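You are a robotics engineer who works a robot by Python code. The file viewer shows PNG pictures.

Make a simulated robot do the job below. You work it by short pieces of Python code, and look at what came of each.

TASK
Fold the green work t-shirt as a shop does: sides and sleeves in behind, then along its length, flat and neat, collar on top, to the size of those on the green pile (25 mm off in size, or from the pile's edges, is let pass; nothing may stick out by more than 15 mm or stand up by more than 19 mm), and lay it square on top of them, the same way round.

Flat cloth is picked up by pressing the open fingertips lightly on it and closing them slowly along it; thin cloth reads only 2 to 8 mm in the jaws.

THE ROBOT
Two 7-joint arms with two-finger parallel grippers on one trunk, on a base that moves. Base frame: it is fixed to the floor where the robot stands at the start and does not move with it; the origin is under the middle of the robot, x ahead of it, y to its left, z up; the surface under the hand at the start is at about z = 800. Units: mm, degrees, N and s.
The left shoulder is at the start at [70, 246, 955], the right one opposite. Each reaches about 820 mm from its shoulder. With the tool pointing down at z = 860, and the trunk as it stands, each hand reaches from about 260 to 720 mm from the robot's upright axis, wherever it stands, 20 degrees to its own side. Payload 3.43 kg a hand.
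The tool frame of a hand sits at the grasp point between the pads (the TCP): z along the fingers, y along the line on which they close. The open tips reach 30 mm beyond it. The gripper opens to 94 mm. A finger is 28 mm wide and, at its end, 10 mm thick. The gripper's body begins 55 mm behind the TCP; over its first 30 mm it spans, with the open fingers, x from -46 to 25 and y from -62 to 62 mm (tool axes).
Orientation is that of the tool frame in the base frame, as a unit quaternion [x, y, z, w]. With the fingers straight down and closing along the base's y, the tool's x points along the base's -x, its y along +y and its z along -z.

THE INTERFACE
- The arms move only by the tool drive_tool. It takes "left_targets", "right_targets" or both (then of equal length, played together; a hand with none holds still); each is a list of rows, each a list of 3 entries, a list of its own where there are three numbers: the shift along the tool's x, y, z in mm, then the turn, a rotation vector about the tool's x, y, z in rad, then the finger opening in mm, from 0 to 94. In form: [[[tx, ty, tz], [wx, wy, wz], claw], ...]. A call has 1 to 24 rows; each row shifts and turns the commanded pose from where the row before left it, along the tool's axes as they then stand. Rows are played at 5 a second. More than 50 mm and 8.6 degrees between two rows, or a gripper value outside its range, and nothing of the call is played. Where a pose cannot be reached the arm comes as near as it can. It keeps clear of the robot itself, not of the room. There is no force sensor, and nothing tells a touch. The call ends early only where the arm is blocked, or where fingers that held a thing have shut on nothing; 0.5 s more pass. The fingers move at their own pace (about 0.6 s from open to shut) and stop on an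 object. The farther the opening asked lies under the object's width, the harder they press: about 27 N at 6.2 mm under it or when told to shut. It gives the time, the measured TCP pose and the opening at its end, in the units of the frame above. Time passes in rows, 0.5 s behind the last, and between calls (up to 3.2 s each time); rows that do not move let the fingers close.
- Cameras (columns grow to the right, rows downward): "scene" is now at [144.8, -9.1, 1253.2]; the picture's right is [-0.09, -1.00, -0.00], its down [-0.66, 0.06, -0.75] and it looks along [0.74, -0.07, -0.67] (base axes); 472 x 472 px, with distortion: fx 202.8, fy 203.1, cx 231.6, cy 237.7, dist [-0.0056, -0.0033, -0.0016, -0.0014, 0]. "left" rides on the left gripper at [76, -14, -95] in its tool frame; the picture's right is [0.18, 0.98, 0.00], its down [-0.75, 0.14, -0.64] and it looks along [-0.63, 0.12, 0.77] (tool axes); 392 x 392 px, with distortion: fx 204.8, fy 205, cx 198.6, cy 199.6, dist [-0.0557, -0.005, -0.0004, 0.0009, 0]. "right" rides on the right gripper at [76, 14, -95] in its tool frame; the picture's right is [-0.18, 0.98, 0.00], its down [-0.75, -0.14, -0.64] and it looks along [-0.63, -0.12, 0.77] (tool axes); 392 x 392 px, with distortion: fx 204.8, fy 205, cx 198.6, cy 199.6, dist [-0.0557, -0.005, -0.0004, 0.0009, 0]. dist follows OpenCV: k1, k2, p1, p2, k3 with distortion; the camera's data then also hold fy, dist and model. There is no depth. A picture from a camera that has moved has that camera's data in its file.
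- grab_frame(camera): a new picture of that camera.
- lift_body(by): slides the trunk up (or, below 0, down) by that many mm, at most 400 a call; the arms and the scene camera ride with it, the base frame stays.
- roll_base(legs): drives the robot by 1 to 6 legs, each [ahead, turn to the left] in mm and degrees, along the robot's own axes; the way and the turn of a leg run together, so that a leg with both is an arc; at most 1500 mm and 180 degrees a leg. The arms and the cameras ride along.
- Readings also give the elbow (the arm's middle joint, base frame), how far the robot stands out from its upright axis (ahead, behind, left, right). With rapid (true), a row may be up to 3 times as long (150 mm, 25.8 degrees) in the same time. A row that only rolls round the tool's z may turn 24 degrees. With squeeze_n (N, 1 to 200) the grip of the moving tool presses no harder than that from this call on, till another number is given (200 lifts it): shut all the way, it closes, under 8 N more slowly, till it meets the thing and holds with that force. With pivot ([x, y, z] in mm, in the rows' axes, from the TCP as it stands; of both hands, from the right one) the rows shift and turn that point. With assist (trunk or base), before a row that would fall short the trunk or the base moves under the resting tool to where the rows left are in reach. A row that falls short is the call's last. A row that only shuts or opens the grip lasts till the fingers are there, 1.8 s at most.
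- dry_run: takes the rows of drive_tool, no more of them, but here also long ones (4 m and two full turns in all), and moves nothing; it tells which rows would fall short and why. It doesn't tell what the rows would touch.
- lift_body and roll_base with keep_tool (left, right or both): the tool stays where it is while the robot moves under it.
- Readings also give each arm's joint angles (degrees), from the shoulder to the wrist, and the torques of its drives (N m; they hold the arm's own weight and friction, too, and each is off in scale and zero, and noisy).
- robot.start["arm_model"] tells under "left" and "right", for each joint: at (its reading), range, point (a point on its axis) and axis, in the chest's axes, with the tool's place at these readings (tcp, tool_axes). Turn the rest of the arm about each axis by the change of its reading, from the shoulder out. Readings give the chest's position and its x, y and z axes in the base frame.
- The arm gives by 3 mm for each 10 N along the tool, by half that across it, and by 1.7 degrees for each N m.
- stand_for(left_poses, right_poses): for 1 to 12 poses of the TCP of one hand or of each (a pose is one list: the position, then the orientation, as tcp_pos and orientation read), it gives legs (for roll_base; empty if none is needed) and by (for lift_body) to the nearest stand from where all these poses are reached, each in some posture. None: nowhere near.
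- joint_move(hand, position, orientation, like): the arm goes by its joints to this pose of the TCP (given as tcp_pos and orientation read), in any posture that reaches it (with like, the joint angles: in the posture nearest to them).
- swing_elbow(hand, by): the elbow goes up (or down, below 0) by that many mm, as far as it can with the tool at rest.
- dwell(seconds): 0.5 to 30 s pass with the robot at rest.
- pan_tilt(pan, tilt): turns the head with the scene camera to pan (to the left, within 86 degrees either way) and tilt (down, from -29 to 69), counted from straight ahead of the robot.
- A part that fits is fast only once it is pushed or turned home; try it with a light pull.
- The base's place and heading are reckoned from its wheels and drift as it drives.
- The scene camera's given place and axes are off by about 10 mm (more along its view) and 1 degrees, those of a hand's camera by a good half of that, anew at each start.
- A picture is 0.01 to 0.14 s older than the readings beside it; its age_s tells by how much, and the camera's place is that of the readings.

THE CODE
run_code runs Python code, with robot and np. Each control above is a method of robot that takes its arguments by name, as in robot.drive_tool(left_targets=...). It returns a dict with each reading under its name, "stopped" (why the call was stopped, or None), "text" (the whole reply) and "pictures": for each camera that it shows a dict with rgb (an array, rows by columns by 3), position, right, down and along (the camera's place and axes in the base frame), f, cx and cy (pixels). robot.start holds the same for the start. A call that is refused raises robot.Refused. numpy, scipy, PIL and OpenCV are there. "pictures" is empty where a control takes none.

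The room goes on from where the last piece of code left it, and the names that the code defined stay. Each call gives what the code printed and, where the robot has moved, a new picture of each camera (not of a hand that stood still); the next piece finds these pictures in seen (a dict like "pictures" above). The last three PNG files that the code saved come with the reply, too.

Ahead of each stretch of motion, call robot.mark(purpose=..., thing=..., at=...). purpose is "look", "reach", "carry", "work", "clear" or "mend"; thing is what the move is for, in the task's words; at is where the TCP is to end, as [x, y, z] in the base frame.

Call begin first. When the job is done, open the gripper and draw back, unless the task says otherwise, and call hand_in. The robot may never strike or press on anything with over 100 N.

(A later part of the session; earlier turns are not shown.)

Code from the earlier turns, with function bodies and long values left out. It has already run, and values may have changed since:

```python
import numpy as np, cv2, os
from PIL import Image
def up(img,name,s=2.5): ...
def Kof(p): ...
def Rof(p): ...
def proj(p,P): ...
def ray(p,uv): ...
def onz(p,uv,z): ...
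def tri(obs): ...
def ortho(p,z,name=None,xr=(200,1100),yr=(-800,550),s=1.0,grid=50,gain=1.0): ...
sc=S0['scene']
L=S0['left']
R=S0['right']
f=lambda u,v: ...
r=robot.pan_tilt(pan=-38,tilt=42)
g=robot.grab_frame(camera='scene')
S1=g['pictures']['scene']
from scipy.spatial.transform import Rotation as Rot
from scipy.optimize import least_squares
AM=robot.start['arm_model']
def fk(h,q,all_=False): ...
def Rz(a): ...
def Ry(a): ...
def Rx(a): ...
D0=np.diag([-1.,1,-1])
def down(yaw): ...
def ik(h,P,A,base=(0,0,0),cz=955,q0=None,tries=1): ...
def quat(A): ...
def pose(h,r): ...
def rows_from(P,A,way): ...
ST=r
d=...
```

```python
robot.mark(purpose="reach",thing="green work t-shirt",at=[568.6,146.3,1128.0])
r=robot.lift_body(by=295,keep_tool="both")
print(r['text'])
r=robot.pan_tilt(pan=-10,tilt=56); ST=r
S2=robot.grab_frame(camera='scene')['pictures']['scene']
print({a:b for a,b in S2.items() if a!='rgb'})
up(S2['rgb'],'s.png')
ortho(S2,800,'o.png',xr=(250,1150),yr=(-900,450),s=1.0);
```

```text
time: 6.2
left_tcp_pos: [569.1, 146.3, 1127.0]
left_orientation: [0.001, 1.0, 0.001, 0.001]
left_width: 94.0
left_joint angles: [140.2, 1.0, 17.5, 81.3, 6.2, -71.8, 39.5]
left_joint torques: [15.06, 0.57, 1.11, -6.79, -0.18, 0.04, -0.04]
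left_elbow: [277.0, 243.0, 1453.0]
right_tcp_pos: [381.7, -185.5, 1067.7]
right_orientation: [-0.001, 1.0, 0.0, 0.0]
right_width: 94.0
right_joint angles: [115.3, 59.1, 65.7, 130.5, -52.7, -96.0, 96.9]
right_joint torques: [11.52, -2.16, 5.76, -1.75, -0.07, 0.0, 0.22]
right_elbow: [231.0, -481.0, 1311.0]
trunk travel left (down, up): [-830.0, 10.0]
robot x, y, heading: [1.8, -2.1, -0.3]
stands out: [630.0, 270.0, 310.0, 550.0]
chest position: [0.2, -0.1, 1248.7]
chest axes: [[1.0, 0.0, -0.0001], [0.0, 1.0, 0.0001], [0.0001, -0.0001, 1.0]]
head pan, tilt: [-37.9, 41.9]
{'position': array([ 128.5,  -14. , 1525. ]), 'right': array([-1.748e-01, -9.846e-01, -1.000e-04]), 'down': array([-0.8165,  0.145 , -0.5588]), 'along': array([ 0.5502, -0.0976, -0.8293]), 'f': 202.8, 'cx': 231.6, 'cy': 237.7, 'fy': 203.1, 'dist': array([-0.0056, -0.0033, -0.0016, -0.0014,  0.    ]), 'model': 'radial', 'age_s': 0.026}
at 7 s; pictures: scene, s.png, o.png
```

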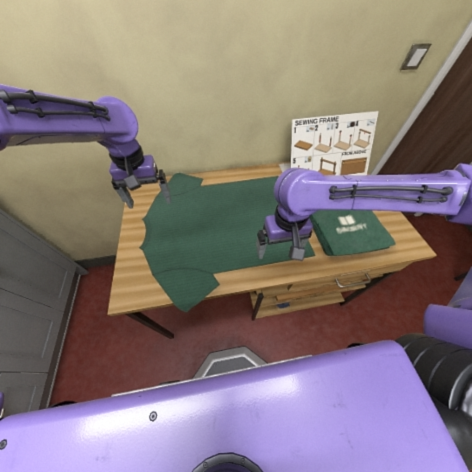

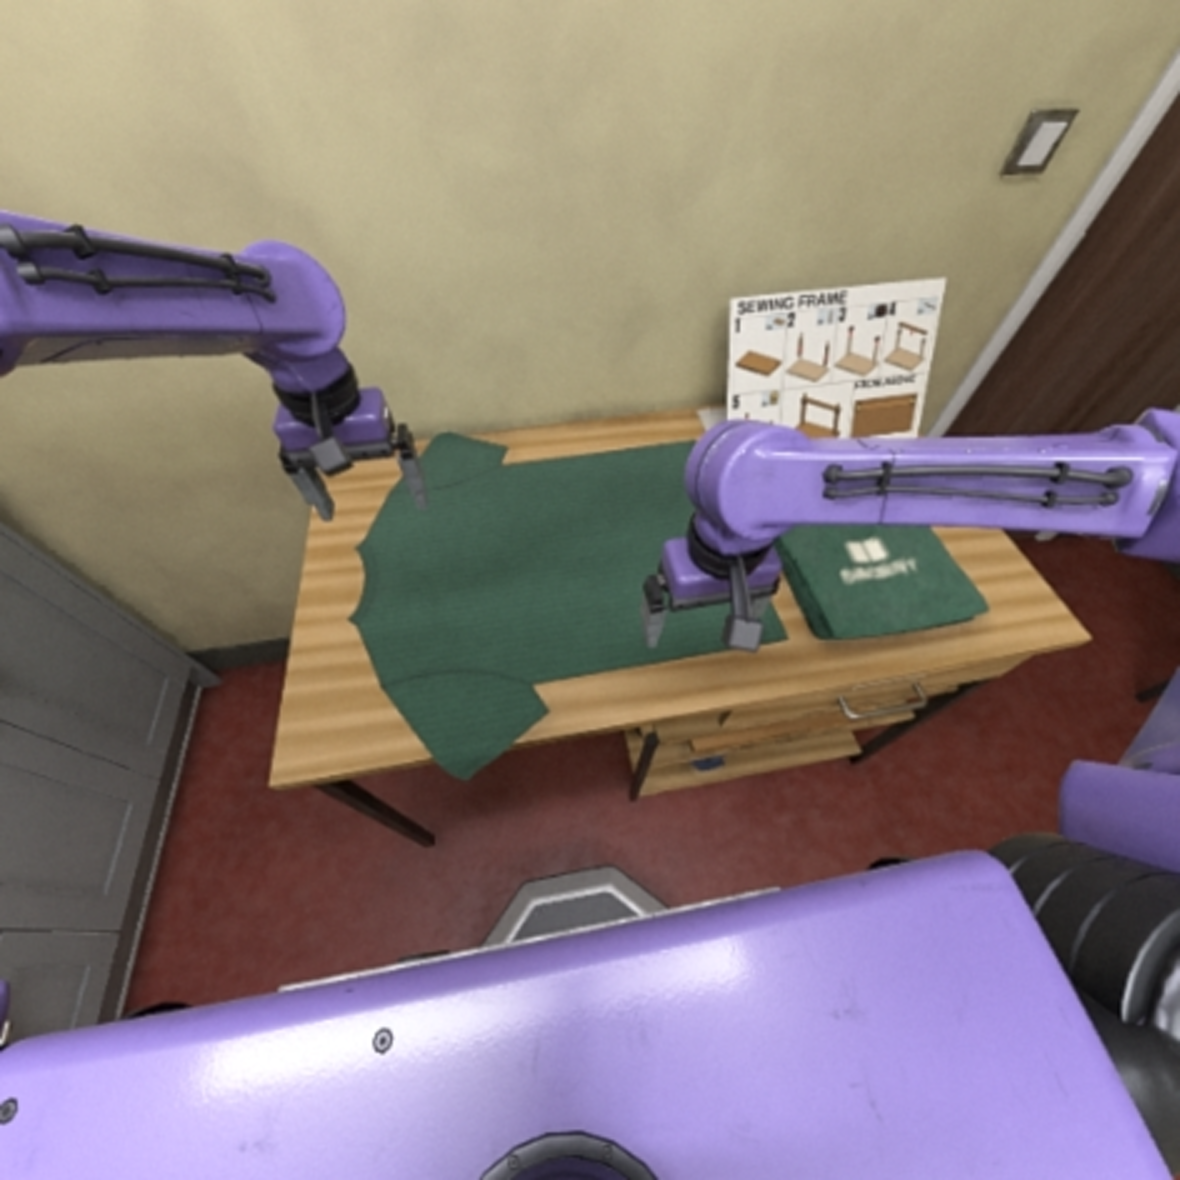

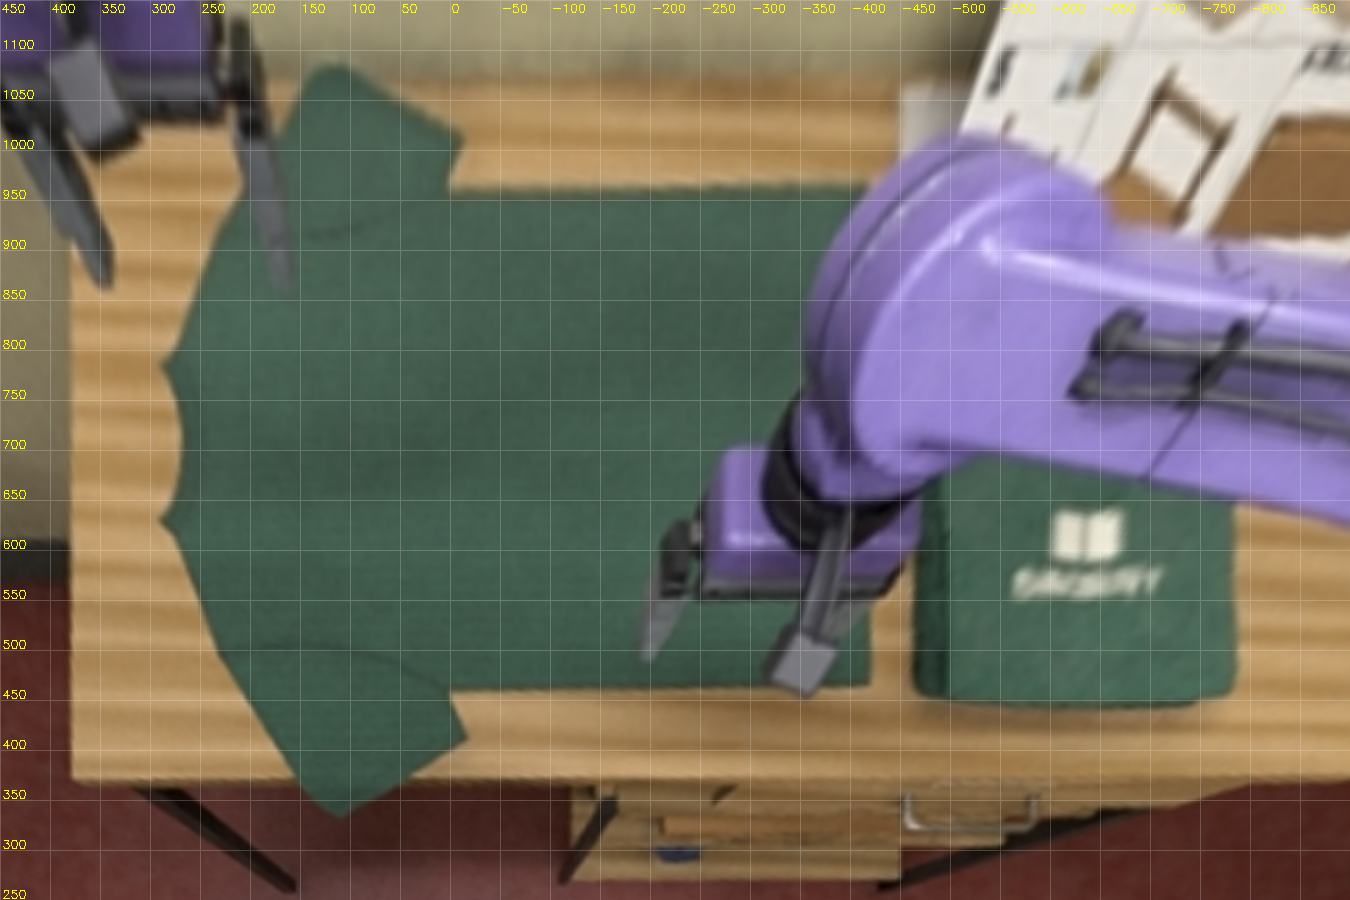

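```python
from scipy.spatial.transform import Slerp
import pickle
CMD={h:pose(h,ST) for h in ('left','right')}
WID={'left':94.,'right':94.}
def ease(n): 
    t=np.arange(1,n+1)/n; return 0.45*t+0.55*(t*t*(3-2*t))
def seg(a,b,n,e=True):
    (P0,A0,w0),(P1,A1,w1)=a,b; P0=np.array(P0,float);P1=np.array(P1,float)
    rv=Rot.from_matrix(A0.T@A1).as_rotvec()
    return [(P0+(P1-P0)*t,A0@Rot.from_rotvec(rv*t).as_matrix(),w0+(w1-w0)*t) for t in (ease(n) if e else np.arange(1,n+1)/n)]
def cur(h): return (CMD[h][0].copy(),CMD[h][1].copy(),WID[h])
def brief(r):
    print('t',r['time'],'stopped',r['stopped'],'base',r['robot x, y, heading'],'chest',r['chest position'])
    for h in ('left','right'):
        P,A=pose(h,r)
        print(h,P,'err',(P-CMD[h][0]).round(1),np.degrees(Rot.from_matrix(A@CMD[h][1].T).as_rotvec()).round(1),'w',r[h+'_width'],'q',r[h+'_joint angles'],'tq',r[h+'_joint torques'],'el',r[h+'_elbow'])
def go(left=None,right=None,dry=False,quiet=False,**kw):
    global ST
    a={}
    if left: a['left_targets']=rows_from(*CMD['left'],left)
    if right: a['right_targets']=rows_from(*CMD['right'],right)
    if dry:
        d=robot.dry_run(**a); print('DRY:',d['text']); return d
    r=robot.drive_tool(**a,**kw); ST=r
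    for h,w in (('left',left),('right',right)):
        if w: CMD[h]=(np.array(w[-1][0],float),w[-1][1]); WID[h]=w[-1][2]
    if r['stopped']: print(r['text'])
    if not quiet: brief(r)
    return r
def snap(*cams): return [robot.grab_frame(camera=c)['pictures'][c] for c in cams]
n=15
wl=seg(cur('left'),((398,128,915),down(-90),56),n); wr=seg(cur('right'),((480,-390,915),down(90),56),n)
d=go(wl,wr,dry=True)
if 'short' not in d['text']:
    robot.mark(purpose="reach",thing="near sleeve and hem corner of the green work t-shirt",at=[398,128,915])
    r=go(wl,wr)
    S3,L3,R3=snap('scene','left','right')
    up(S3['rgb'],'s.png');up(L3['rgb'],'l.png');up(R3['rgb'],'r.png')
```

```text
DRY: every row is in reach
t 11.0 stopped None base [1.8, -2.1, -0.3] chest [-0.0, -0.3, 1249.6]
left [397.4 127.5 915.2] err [-0.6 -0.5  0.2] [ 0.1 -0.2 -0.2] w 56.0 q [128.3, 2.5, 21.7, 117.5, -49.6, -26.0, -17.5] tq [12.34, -0.04, 1.83, -2.36, -0.28, 0.0, 0.06] el [314.0, 248.0, 1408.0]
right [ 479.8 -390.3  915.7] err [-0.2 -0.3  0.7] [-0.2  0.  -0.1] w 56.0 q [89.0, 70.1, 68.0, 97.5, -71.0, -79.7, -39.0] tq [13.41, -0.33, 6.41, -0.47, -0.09, -0.06, 0.3] el [194.0, -509.0, 1236.0]
at 11 s; pictures: scene, right, left, s.png, l.png, r.png
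```

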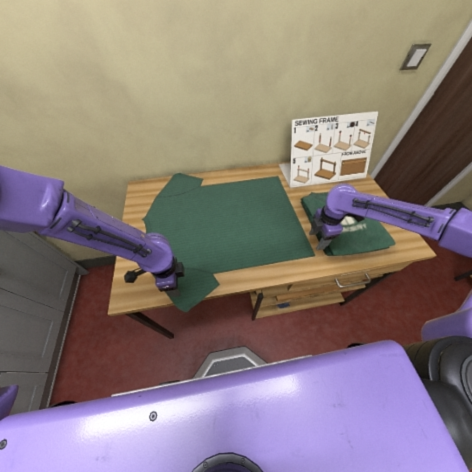

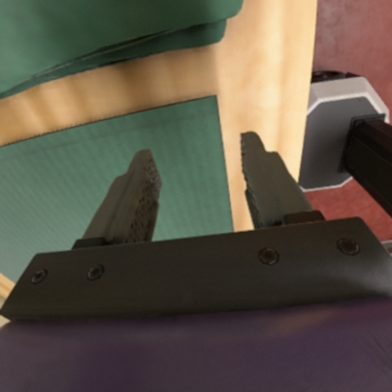

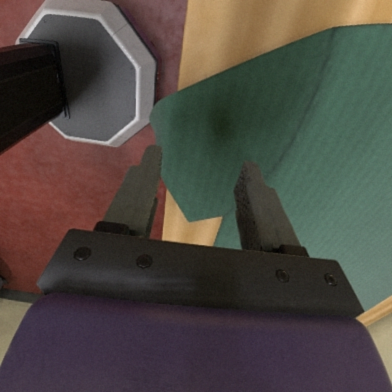

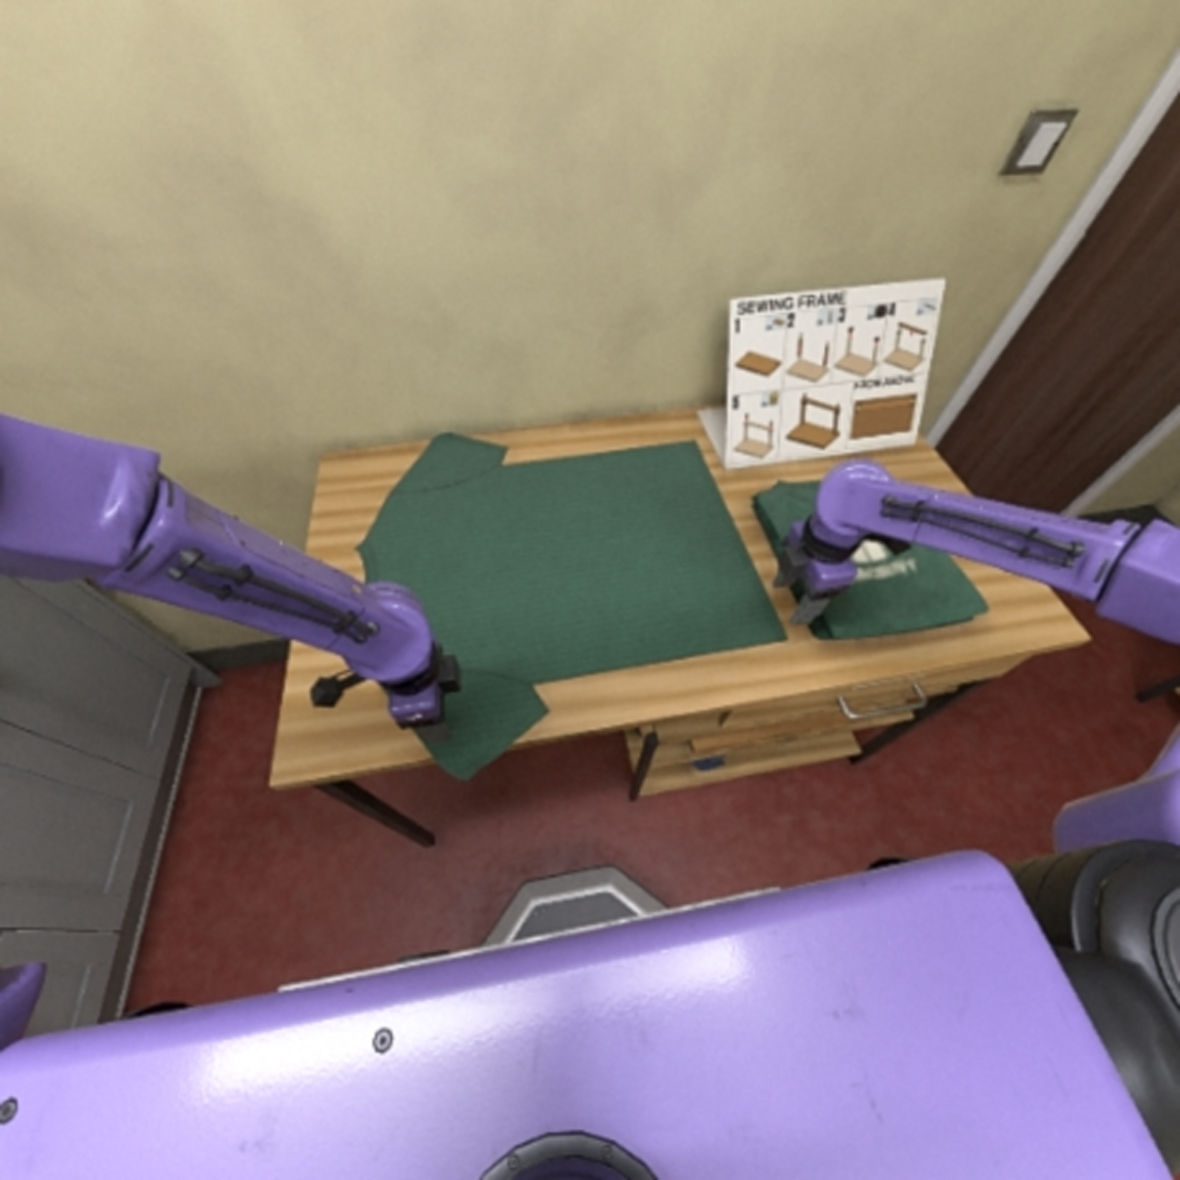

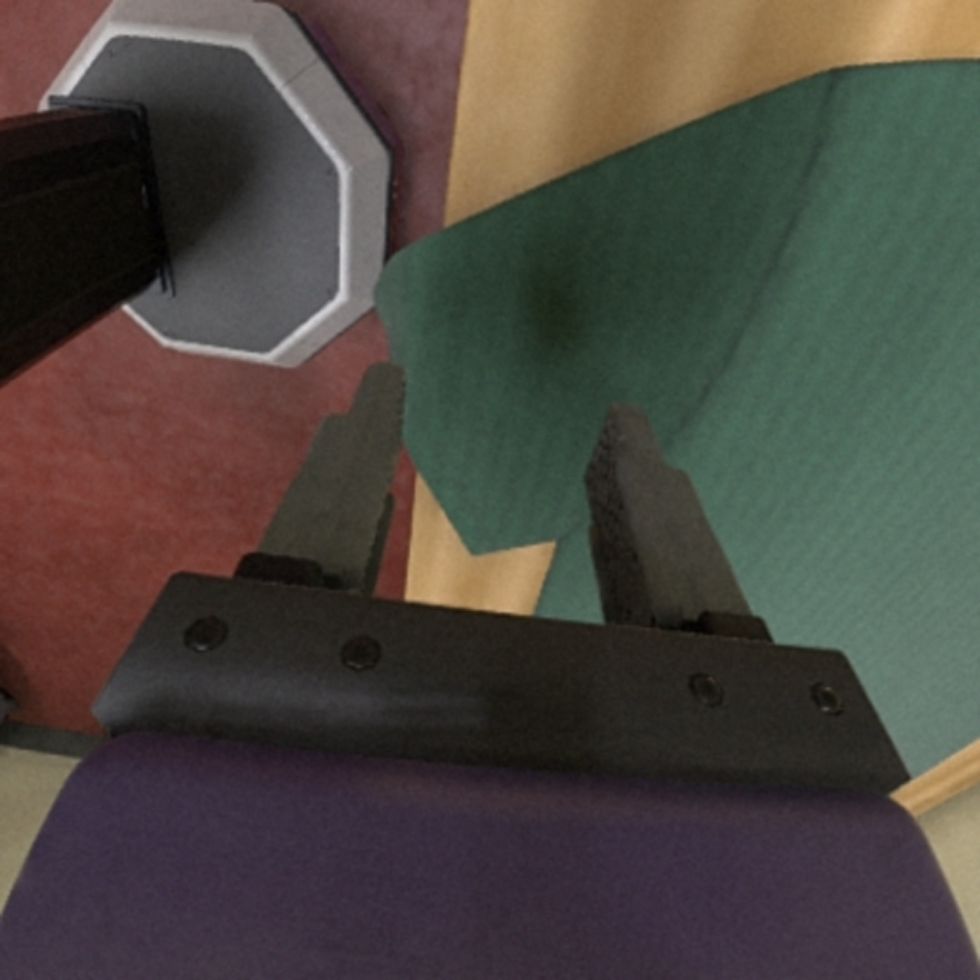

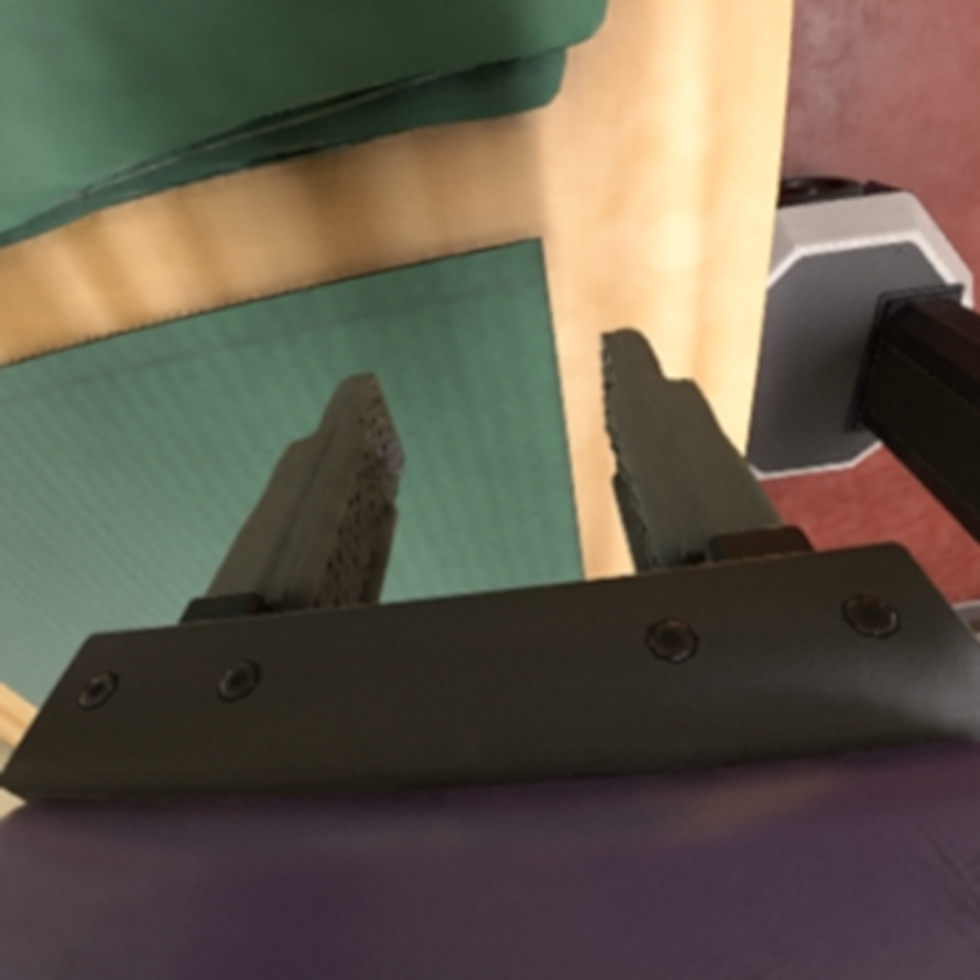

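```python
from scipy.ndimage import map_coordinates
CAL={'scene':np.zeros(6),'left':np.zeros(6),'right':np.zeros(6)}
def fix(p,cam,c=None):
    c=CAL[cam] if c is None else c
    R0=Rof(p); u,_,vt=np.linalg.svd(R0); R0=u@vt
    R1=Rot.from_rotvec(np.radians(c[3:])).as_matrix()@R0
    q=dict(p); q['position']=p['position']+R0.T@c[:3]; q['right'],q['down'],q['along']=R1; return q
V={'hemN':(450,-412),'pitN':(448,8),'cufN':(400,-10),'tipN':(365,47),'topN':(365,148),'shN':(492,237),'nkN':(608,282),
   'hemF':(950,-412),'pitF':(950,10),'cufF':(998,-5),'topF':(1030,168),'shF':(908,238),'nkF':(792,282)}
E=[('hemN','pitN'),('pitN','cufN'),('cufN','tipN'),('topN','shN'),('shN','nkN'),('hemF','hemN'),('pitF','hemF'),('shF','topF'),('nkF','shF'),('cufF','pitF')]
views=[(sc,'scene'),(S1,'scene'),(S2,'scene'),(S3,'scene'),(L,'left'),(R,'right'),(L3,'left'),(R3,'right')]
def edgepts(p,a,b,z,rng):
    im=p['rgb'].astype(float); out=[]
    A=np.r_[a,z];B=np.r_[b,z]; Ln=np.linalg.norm(B-A)
    for t in np.arange(10,Ln-10,6)/Ln:
        X=A+(B-A)*t; u=proj(p,X); u2=proj(p,X+(B-A)/Ln)
        if u[0]<8 or u[1]<8 or max(u)>im.shape[0]-9: continue
        d=u2-u; d/=np.linalg.norm(d); nn=np.array([-d[1],d[0]])
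        s=np.arange(-rng,rng+.01,.25); pp=u+s[:,None]*nn
        c=np.stack([map_coordinates(im[...,k],[pp[:,1],pp[:,0]],order=1,mode='nearest') for k in range(3)],1)
        e0,e1=c[:3].mean(0),c[-3:].mean(0)
        isg=lambda e:e[1]>e[0]*1.17 and e[1]>35
        isw=lambda e:e[0]>e[1]*1.08 and e[1]>e[2]*1.2 and e[0]>120
        if not((isg(e0) and isw(e1)) or (isg(e1) and isw(e0))): continue
        v=(c[:,0]-e0[0])/(e1[0]-e0[0]); k=np.argmax(v>.5)
        if k==0: continue
        ss=s[k-1]+.25*(.5-v[k-1])/(v[k]-v[k-1]); out.append(u+ss*nn)
    return np.array(out)
names=list(V); zt=801.
for it,rng in enumerate((9,6,4)):
    obs=[]
    for p,cam in views:
        q=fix(p,cam)
        for a,b in E:
            pts=edgepts(q,V[a],V[b],zt,rng)
            if len(pts)>=3: obs.append((p,cam,a,b,pts))
    V0=np.array([V[k] for k in names],float)
    def res(x):
        cal={'scene':x[0:6],'left':x[6:12],'right':x[12:18]}; z=x[18]; vv=dict(zip(names,x[19:].reshape(-1,2))); o=[]
        for p,cam,a,b,pts in obs:
            q=fix(p,cam,cal[cam]); nrm=np.cross(np.r_[vv[a],z]-q['position'],np.r_[vv[b],z]-q['position']); nrm/=np.linalg.norm(nrm)
            o.append(ray(q,pts)@nrm*204/0.3*np.sqrt(4/max(len(pts),4)))
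        o+= [x[0:3]/[7,7,10],x[3:6]/.7,x[6:9]/4,x[9:12]/.4,x[12:15]/4,x[15:18]/.4,[(z-801)/10],(x[19:]-V0.ravel())/50]
        return np.concatenate(o)
    s=least_squares(res,np.r_[CAL['scene'],CAL['left'],CAL['right'],zt,V0.ravel()],loss='soft_l1')
    x=s.x; CAL={'scene':x[0:6],'left':x[6:12],'right':x[12:18]}; zt=x[18]; V=dict(zip(names,x[19:].reshape(-1,2)))
    print(len(obs),s.cost,zt)
print({k:v.round(2) for k,v in CAL.items()}); print({k:v.round(1).tolist() for k,v in V.items()})
print('sd',np.sqrt(np.diag(np.linalg.inv(s.jac.T@s.jac)))[:19].round(2))
ortho(fix(S3,'scene'),zt,'s.png',xr=(250,1150),yr=(-900,450))
ortho(fix(L3,'left'),zt,'l.png',xr=(280,680),yr=(-100,300),s=2.5,grid=20)
ortho(fix(R3,'right'),zt,'r.png',xr=(330,730),yr=(-600,-200),s=2.5,grid=20);
```

```text
46 44.307735640782205 800.907072891238
50 22.071183233202973 800.9329728087255
52 20.217741112500995 801.61486063664
{'scene': array([ 2.52,  2.82,  3.18,  0.14,  0.43, -0.25]), 'left': array([-0.45,  0.4 , -3.41,  0.14,  0.3 , -0.01]), 'right': array([2.22, 4.65, 7.41, 0.27, 0.07, 0.23])}
{'hemN': [458.2, -411.0], 'pitN': [454.3, 7.2], 'cufN': [407.5, -14.6], 'tipN': [367.6, 48.5], 'topN': [361.8, 153.0], 'shN': [490.0, 234.3], 'nkN': [609.1, 279.0], 'hemF': [951.9, -407.9], 'pitF': [951.7, 10.8], 'cufF': [996.6, -8.2], 'topF': [1027.7, 164.5], 'shF': [915.1, 235.7], 'nkF': [791.5, 280.7]}
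sd [0.94 2.33 1.41 0.1  0.06 0.07 0.94 1.65 1.75 0.17 0.14 0.1  1.79 2.44
 1.65 0.28 0.25 0.13 2.01]
at 11 s; pictures: s.png, l.png, r.png
```

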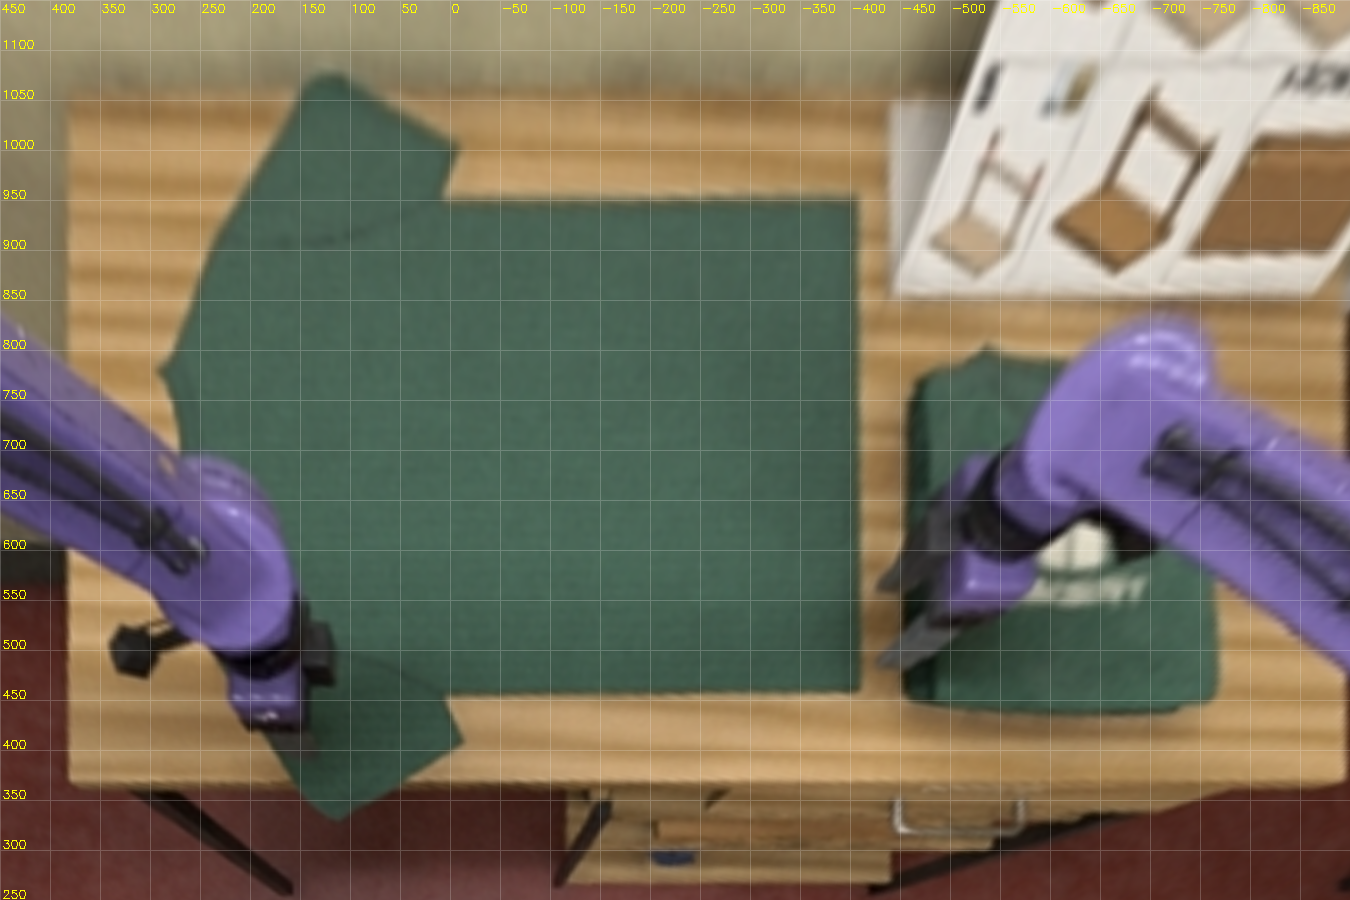

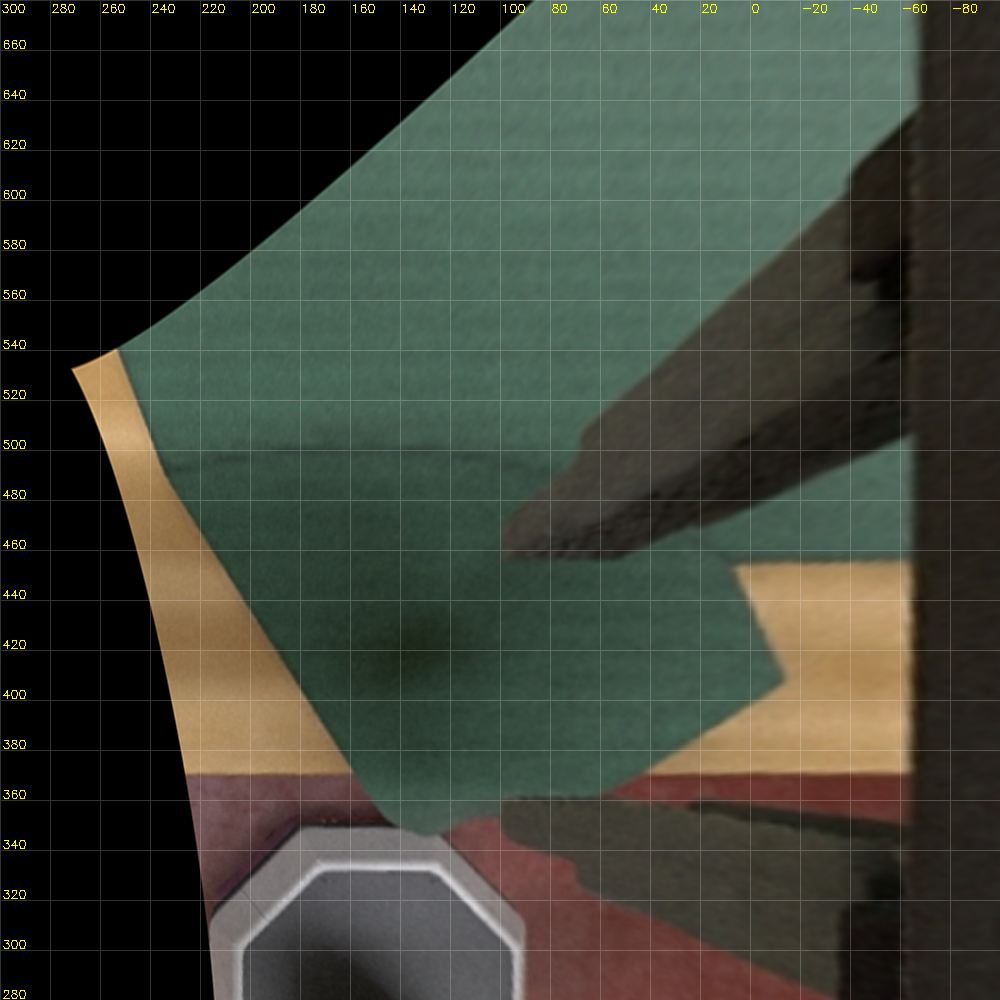

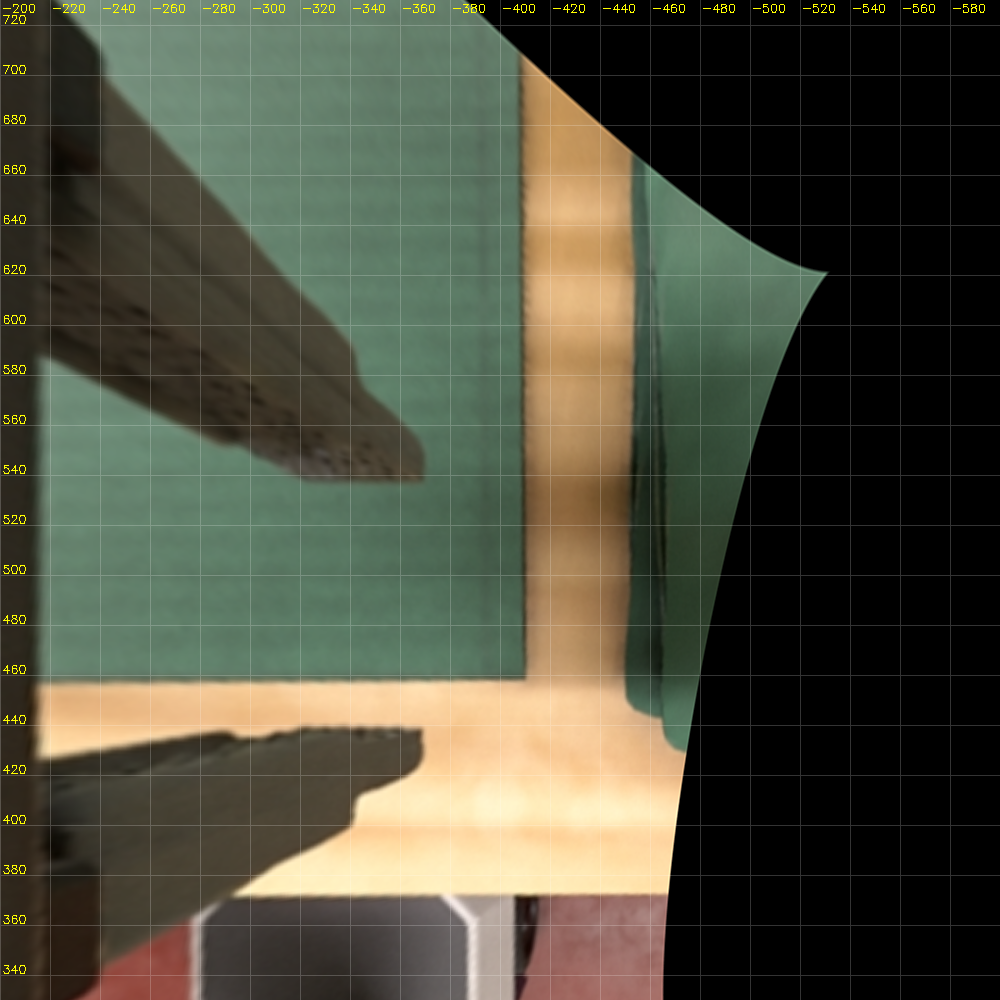

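```python
F=lambda p,c='scene':fix(p,c)
print('tip',tri([(F(sc),f(420,856)),(F(S3),f(466,779)),(F(S1),f(213,1028))]))
print('logo',tri([(F(sc),f(1007,577)),(F(S2),f(868,550)),(F(S1),f(673,496)),(F(R,'right'),f(112,552))]))
print('near-left top',tri([(F(sc),f(990,678)),(F(S2),f(834,636)),(F(S1),f(683,578)),(F(R,'right'),f(138,389)),(F(R3,'right'),f(603,30))]))
print('near-right top',tri([(F(S2),f(987,606)),(F(S1),f(803,508))]))
zp=838
ims=[ortho(F(p,c),zp,None,xr=(380,840),yr=(-800,-400),s=1.5,grid=20,gain=1.3) for p,c in ((sc,'scene'),(S1,'scene'),(S2,'scene'),(S3,'scene'),(R,'right'),(R3,'right'))]
Image.fromarray(np.vstack([np.hstack(ims[:3]),np.hstack(ims[3:])])).save('o.png')
```

```text
tip (array([342.18658947, 120.80922053, 761.73203123]), [array([0.1, 0.5]), array([-0.1,  0.1]), array([-0.1, -0.7])])
logo (array([ 588.03775719, -602.12682044,  828.52714126]), [array([0.3, 0.2]), array([-0.1, -0.1]), array([-0. , -0.3]), array([ 0.3, -0.4])])
near-left top (array([ 436.56121076, -465.46234427,  830.22580867]), [array([ 0.1, -0. ]), array([-0.1,  0.3]), array([-0.1, -0.1]), array([-0.5,  0.1]), array([-1.1,  0.8])])
near-right top (array([ 449.80837206, -750.58397718,  815.24774088]), [array([0.3, 0.2]), array([-0.3, -0. ])])
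at 11 s; pictures: o.png
```

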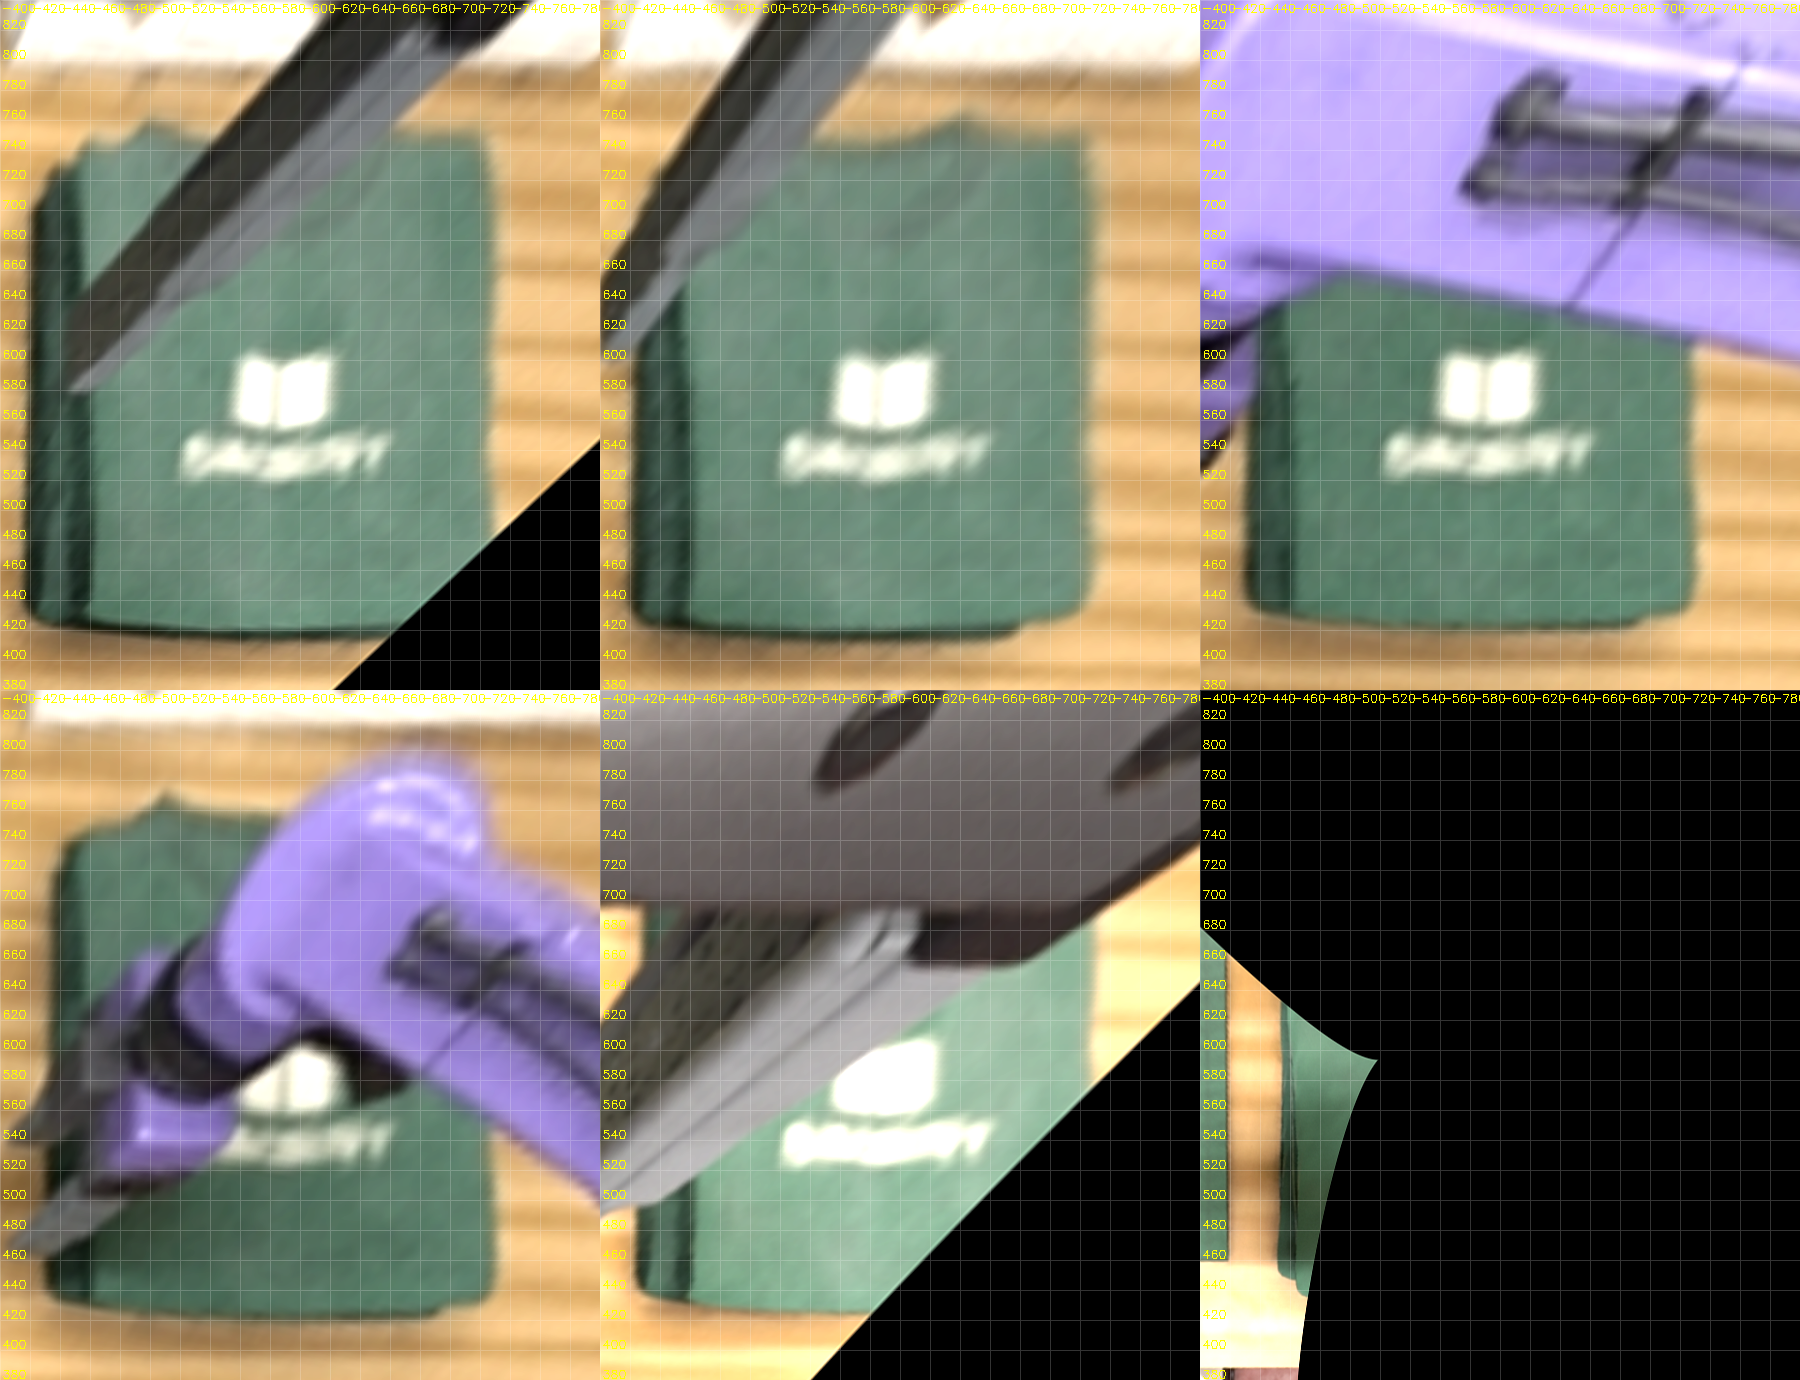

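```python
robot.mark(purpose="reach",thing="near sleeve and hem corner of the green work t-shirt",at=[403,128,829])
PL=np.array([403.,128,0]);PR=np.array([489.,-392,0]); Z=np.array([0,0,1.])
r=go(seg(cur('left'),(PL+835*Z,down(-90),52),5),seg(cur('right'),(PR+835*Z,down(90),52),5))
r=go([(PL+830*Z,down(-90),52)],[(PR+830*Z,down(90),52)])
```

```text
t 12.6 stopped None base [1.8, -2.1, -0.3] chest [0.4, -0.3, 1249.7]
left [402.6 127.1 835. ] err [-0.4 -0.9  0. ] [ 0.1 -0.1 -0.2] w 53.0 q [114.9, -5.5, 16.1, 107.6, -54.3, -16.9, -16.4] tq [12.9, 0.08, 0.58, -2.11, -0.22, 0.12, -0.07] el [343.0, 210.0, 1345.0]
right [ 489.1 -392.4  835.4] err [ 0.1 -0.4  0.4] [-0.  -0.  -0.1] w 53.0 q [81.1, 61.7, 64.4, 86.3, -74.6, -66.1, -45.5] tq [13.93, 0.68, 5.93, -0.97, -0.11, -0.03, 0.25] el [227.0, -489.0, 1212.0]
t 13.8 stopped None base [1.8, -2.1, -0.3] chest [-1.1, -0.1, 1249.7]
left [402.6 127.5 832.4] err [-0.4 -0.5  2.4] [ 0.  -0.2 -0.2] w 50.5 q [114.3, -5.6, 15.8, 107.0, -54.4, -16.5, -16.5] tq [12.15, 0.81, 0.02, -1.3, -0.13, -0.3, -0.03] el [344.0, 210.0, 1342.0]
right [ 488.2 -392.5  832.2] err [-0.8 -0.5  2.2] [-0.  -0.2 -0.1] w 52.5 q [80.7, 61.4, 64.2, 85.8, -74.8, -65.4, -45.8] tq [11.83, 1.04, 4.14, -1.08, 0.14, -0.3, 0.21] el [228.0, -488.0, 1211.0]
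at 14 s; pictures: scene, right, left
```

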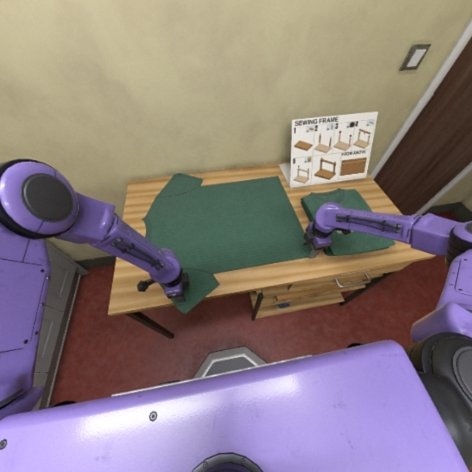

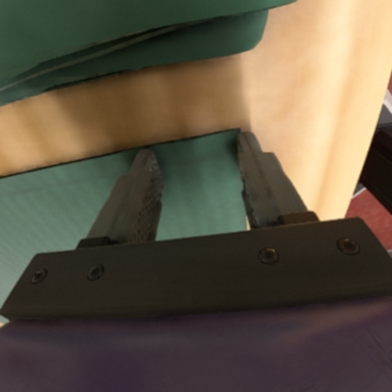

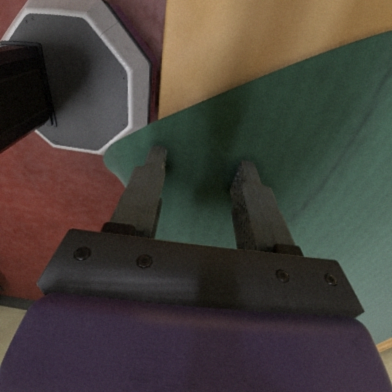

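```python
robot.mark(purpose="work",thing="pinch the near sleeve and hem corner of the green work t-shirt",at=[403,128,830.5])
ws=[46,40,34,28,22,16,0,0]
r=go([(PL+830.5*Z,down(-90),w) for w in ws],[(PR+830.5*Z,down(90),w) for w in ws])
def show():
    S,Lc,Rc=snap('scene','left','right')
    up(S['rgb'],'s.png');up(Lc['rgb'],'l.png');up(Rc['rgb'],'r.png')
    return F(S),F(Lc,'left'),F(Rc,'right')
S4,L4,R4=show()
```

```text
t 20.9 stopped None base [1.8, -2.1, -0.3] chest [-0.4, -0.1, 1249.6]
left [403.2 127.4 832.6] err [ 0.2 -0.6  2.1] [ 0.1 -0.2 -0.2] w 3.2 q [114.5, -5.8, 15.8, 107.1, -54.5, -16.4, -16.4] tq [10.78, -0.14, 1.02, -0.89, -0.05, -0.03, -0.07] el [343.0, 209.0, 1343.0]
right [ 488.8 -392.5  832.6] err [-0.2 -0.5  2.1] [-0.  -0.2  0. ] w 5.5 q [80.9, 61.4, 64.0, 85.9, -74.7, -65.4, -46.0] tq [12.84, 1.68, 4.74, -0.97, -0.03, -0.2, 0.26] el [228.0, -488.0, 1211.0]
at 21 s; pictures: scene, right, left, s.png, l.png, r.png
```

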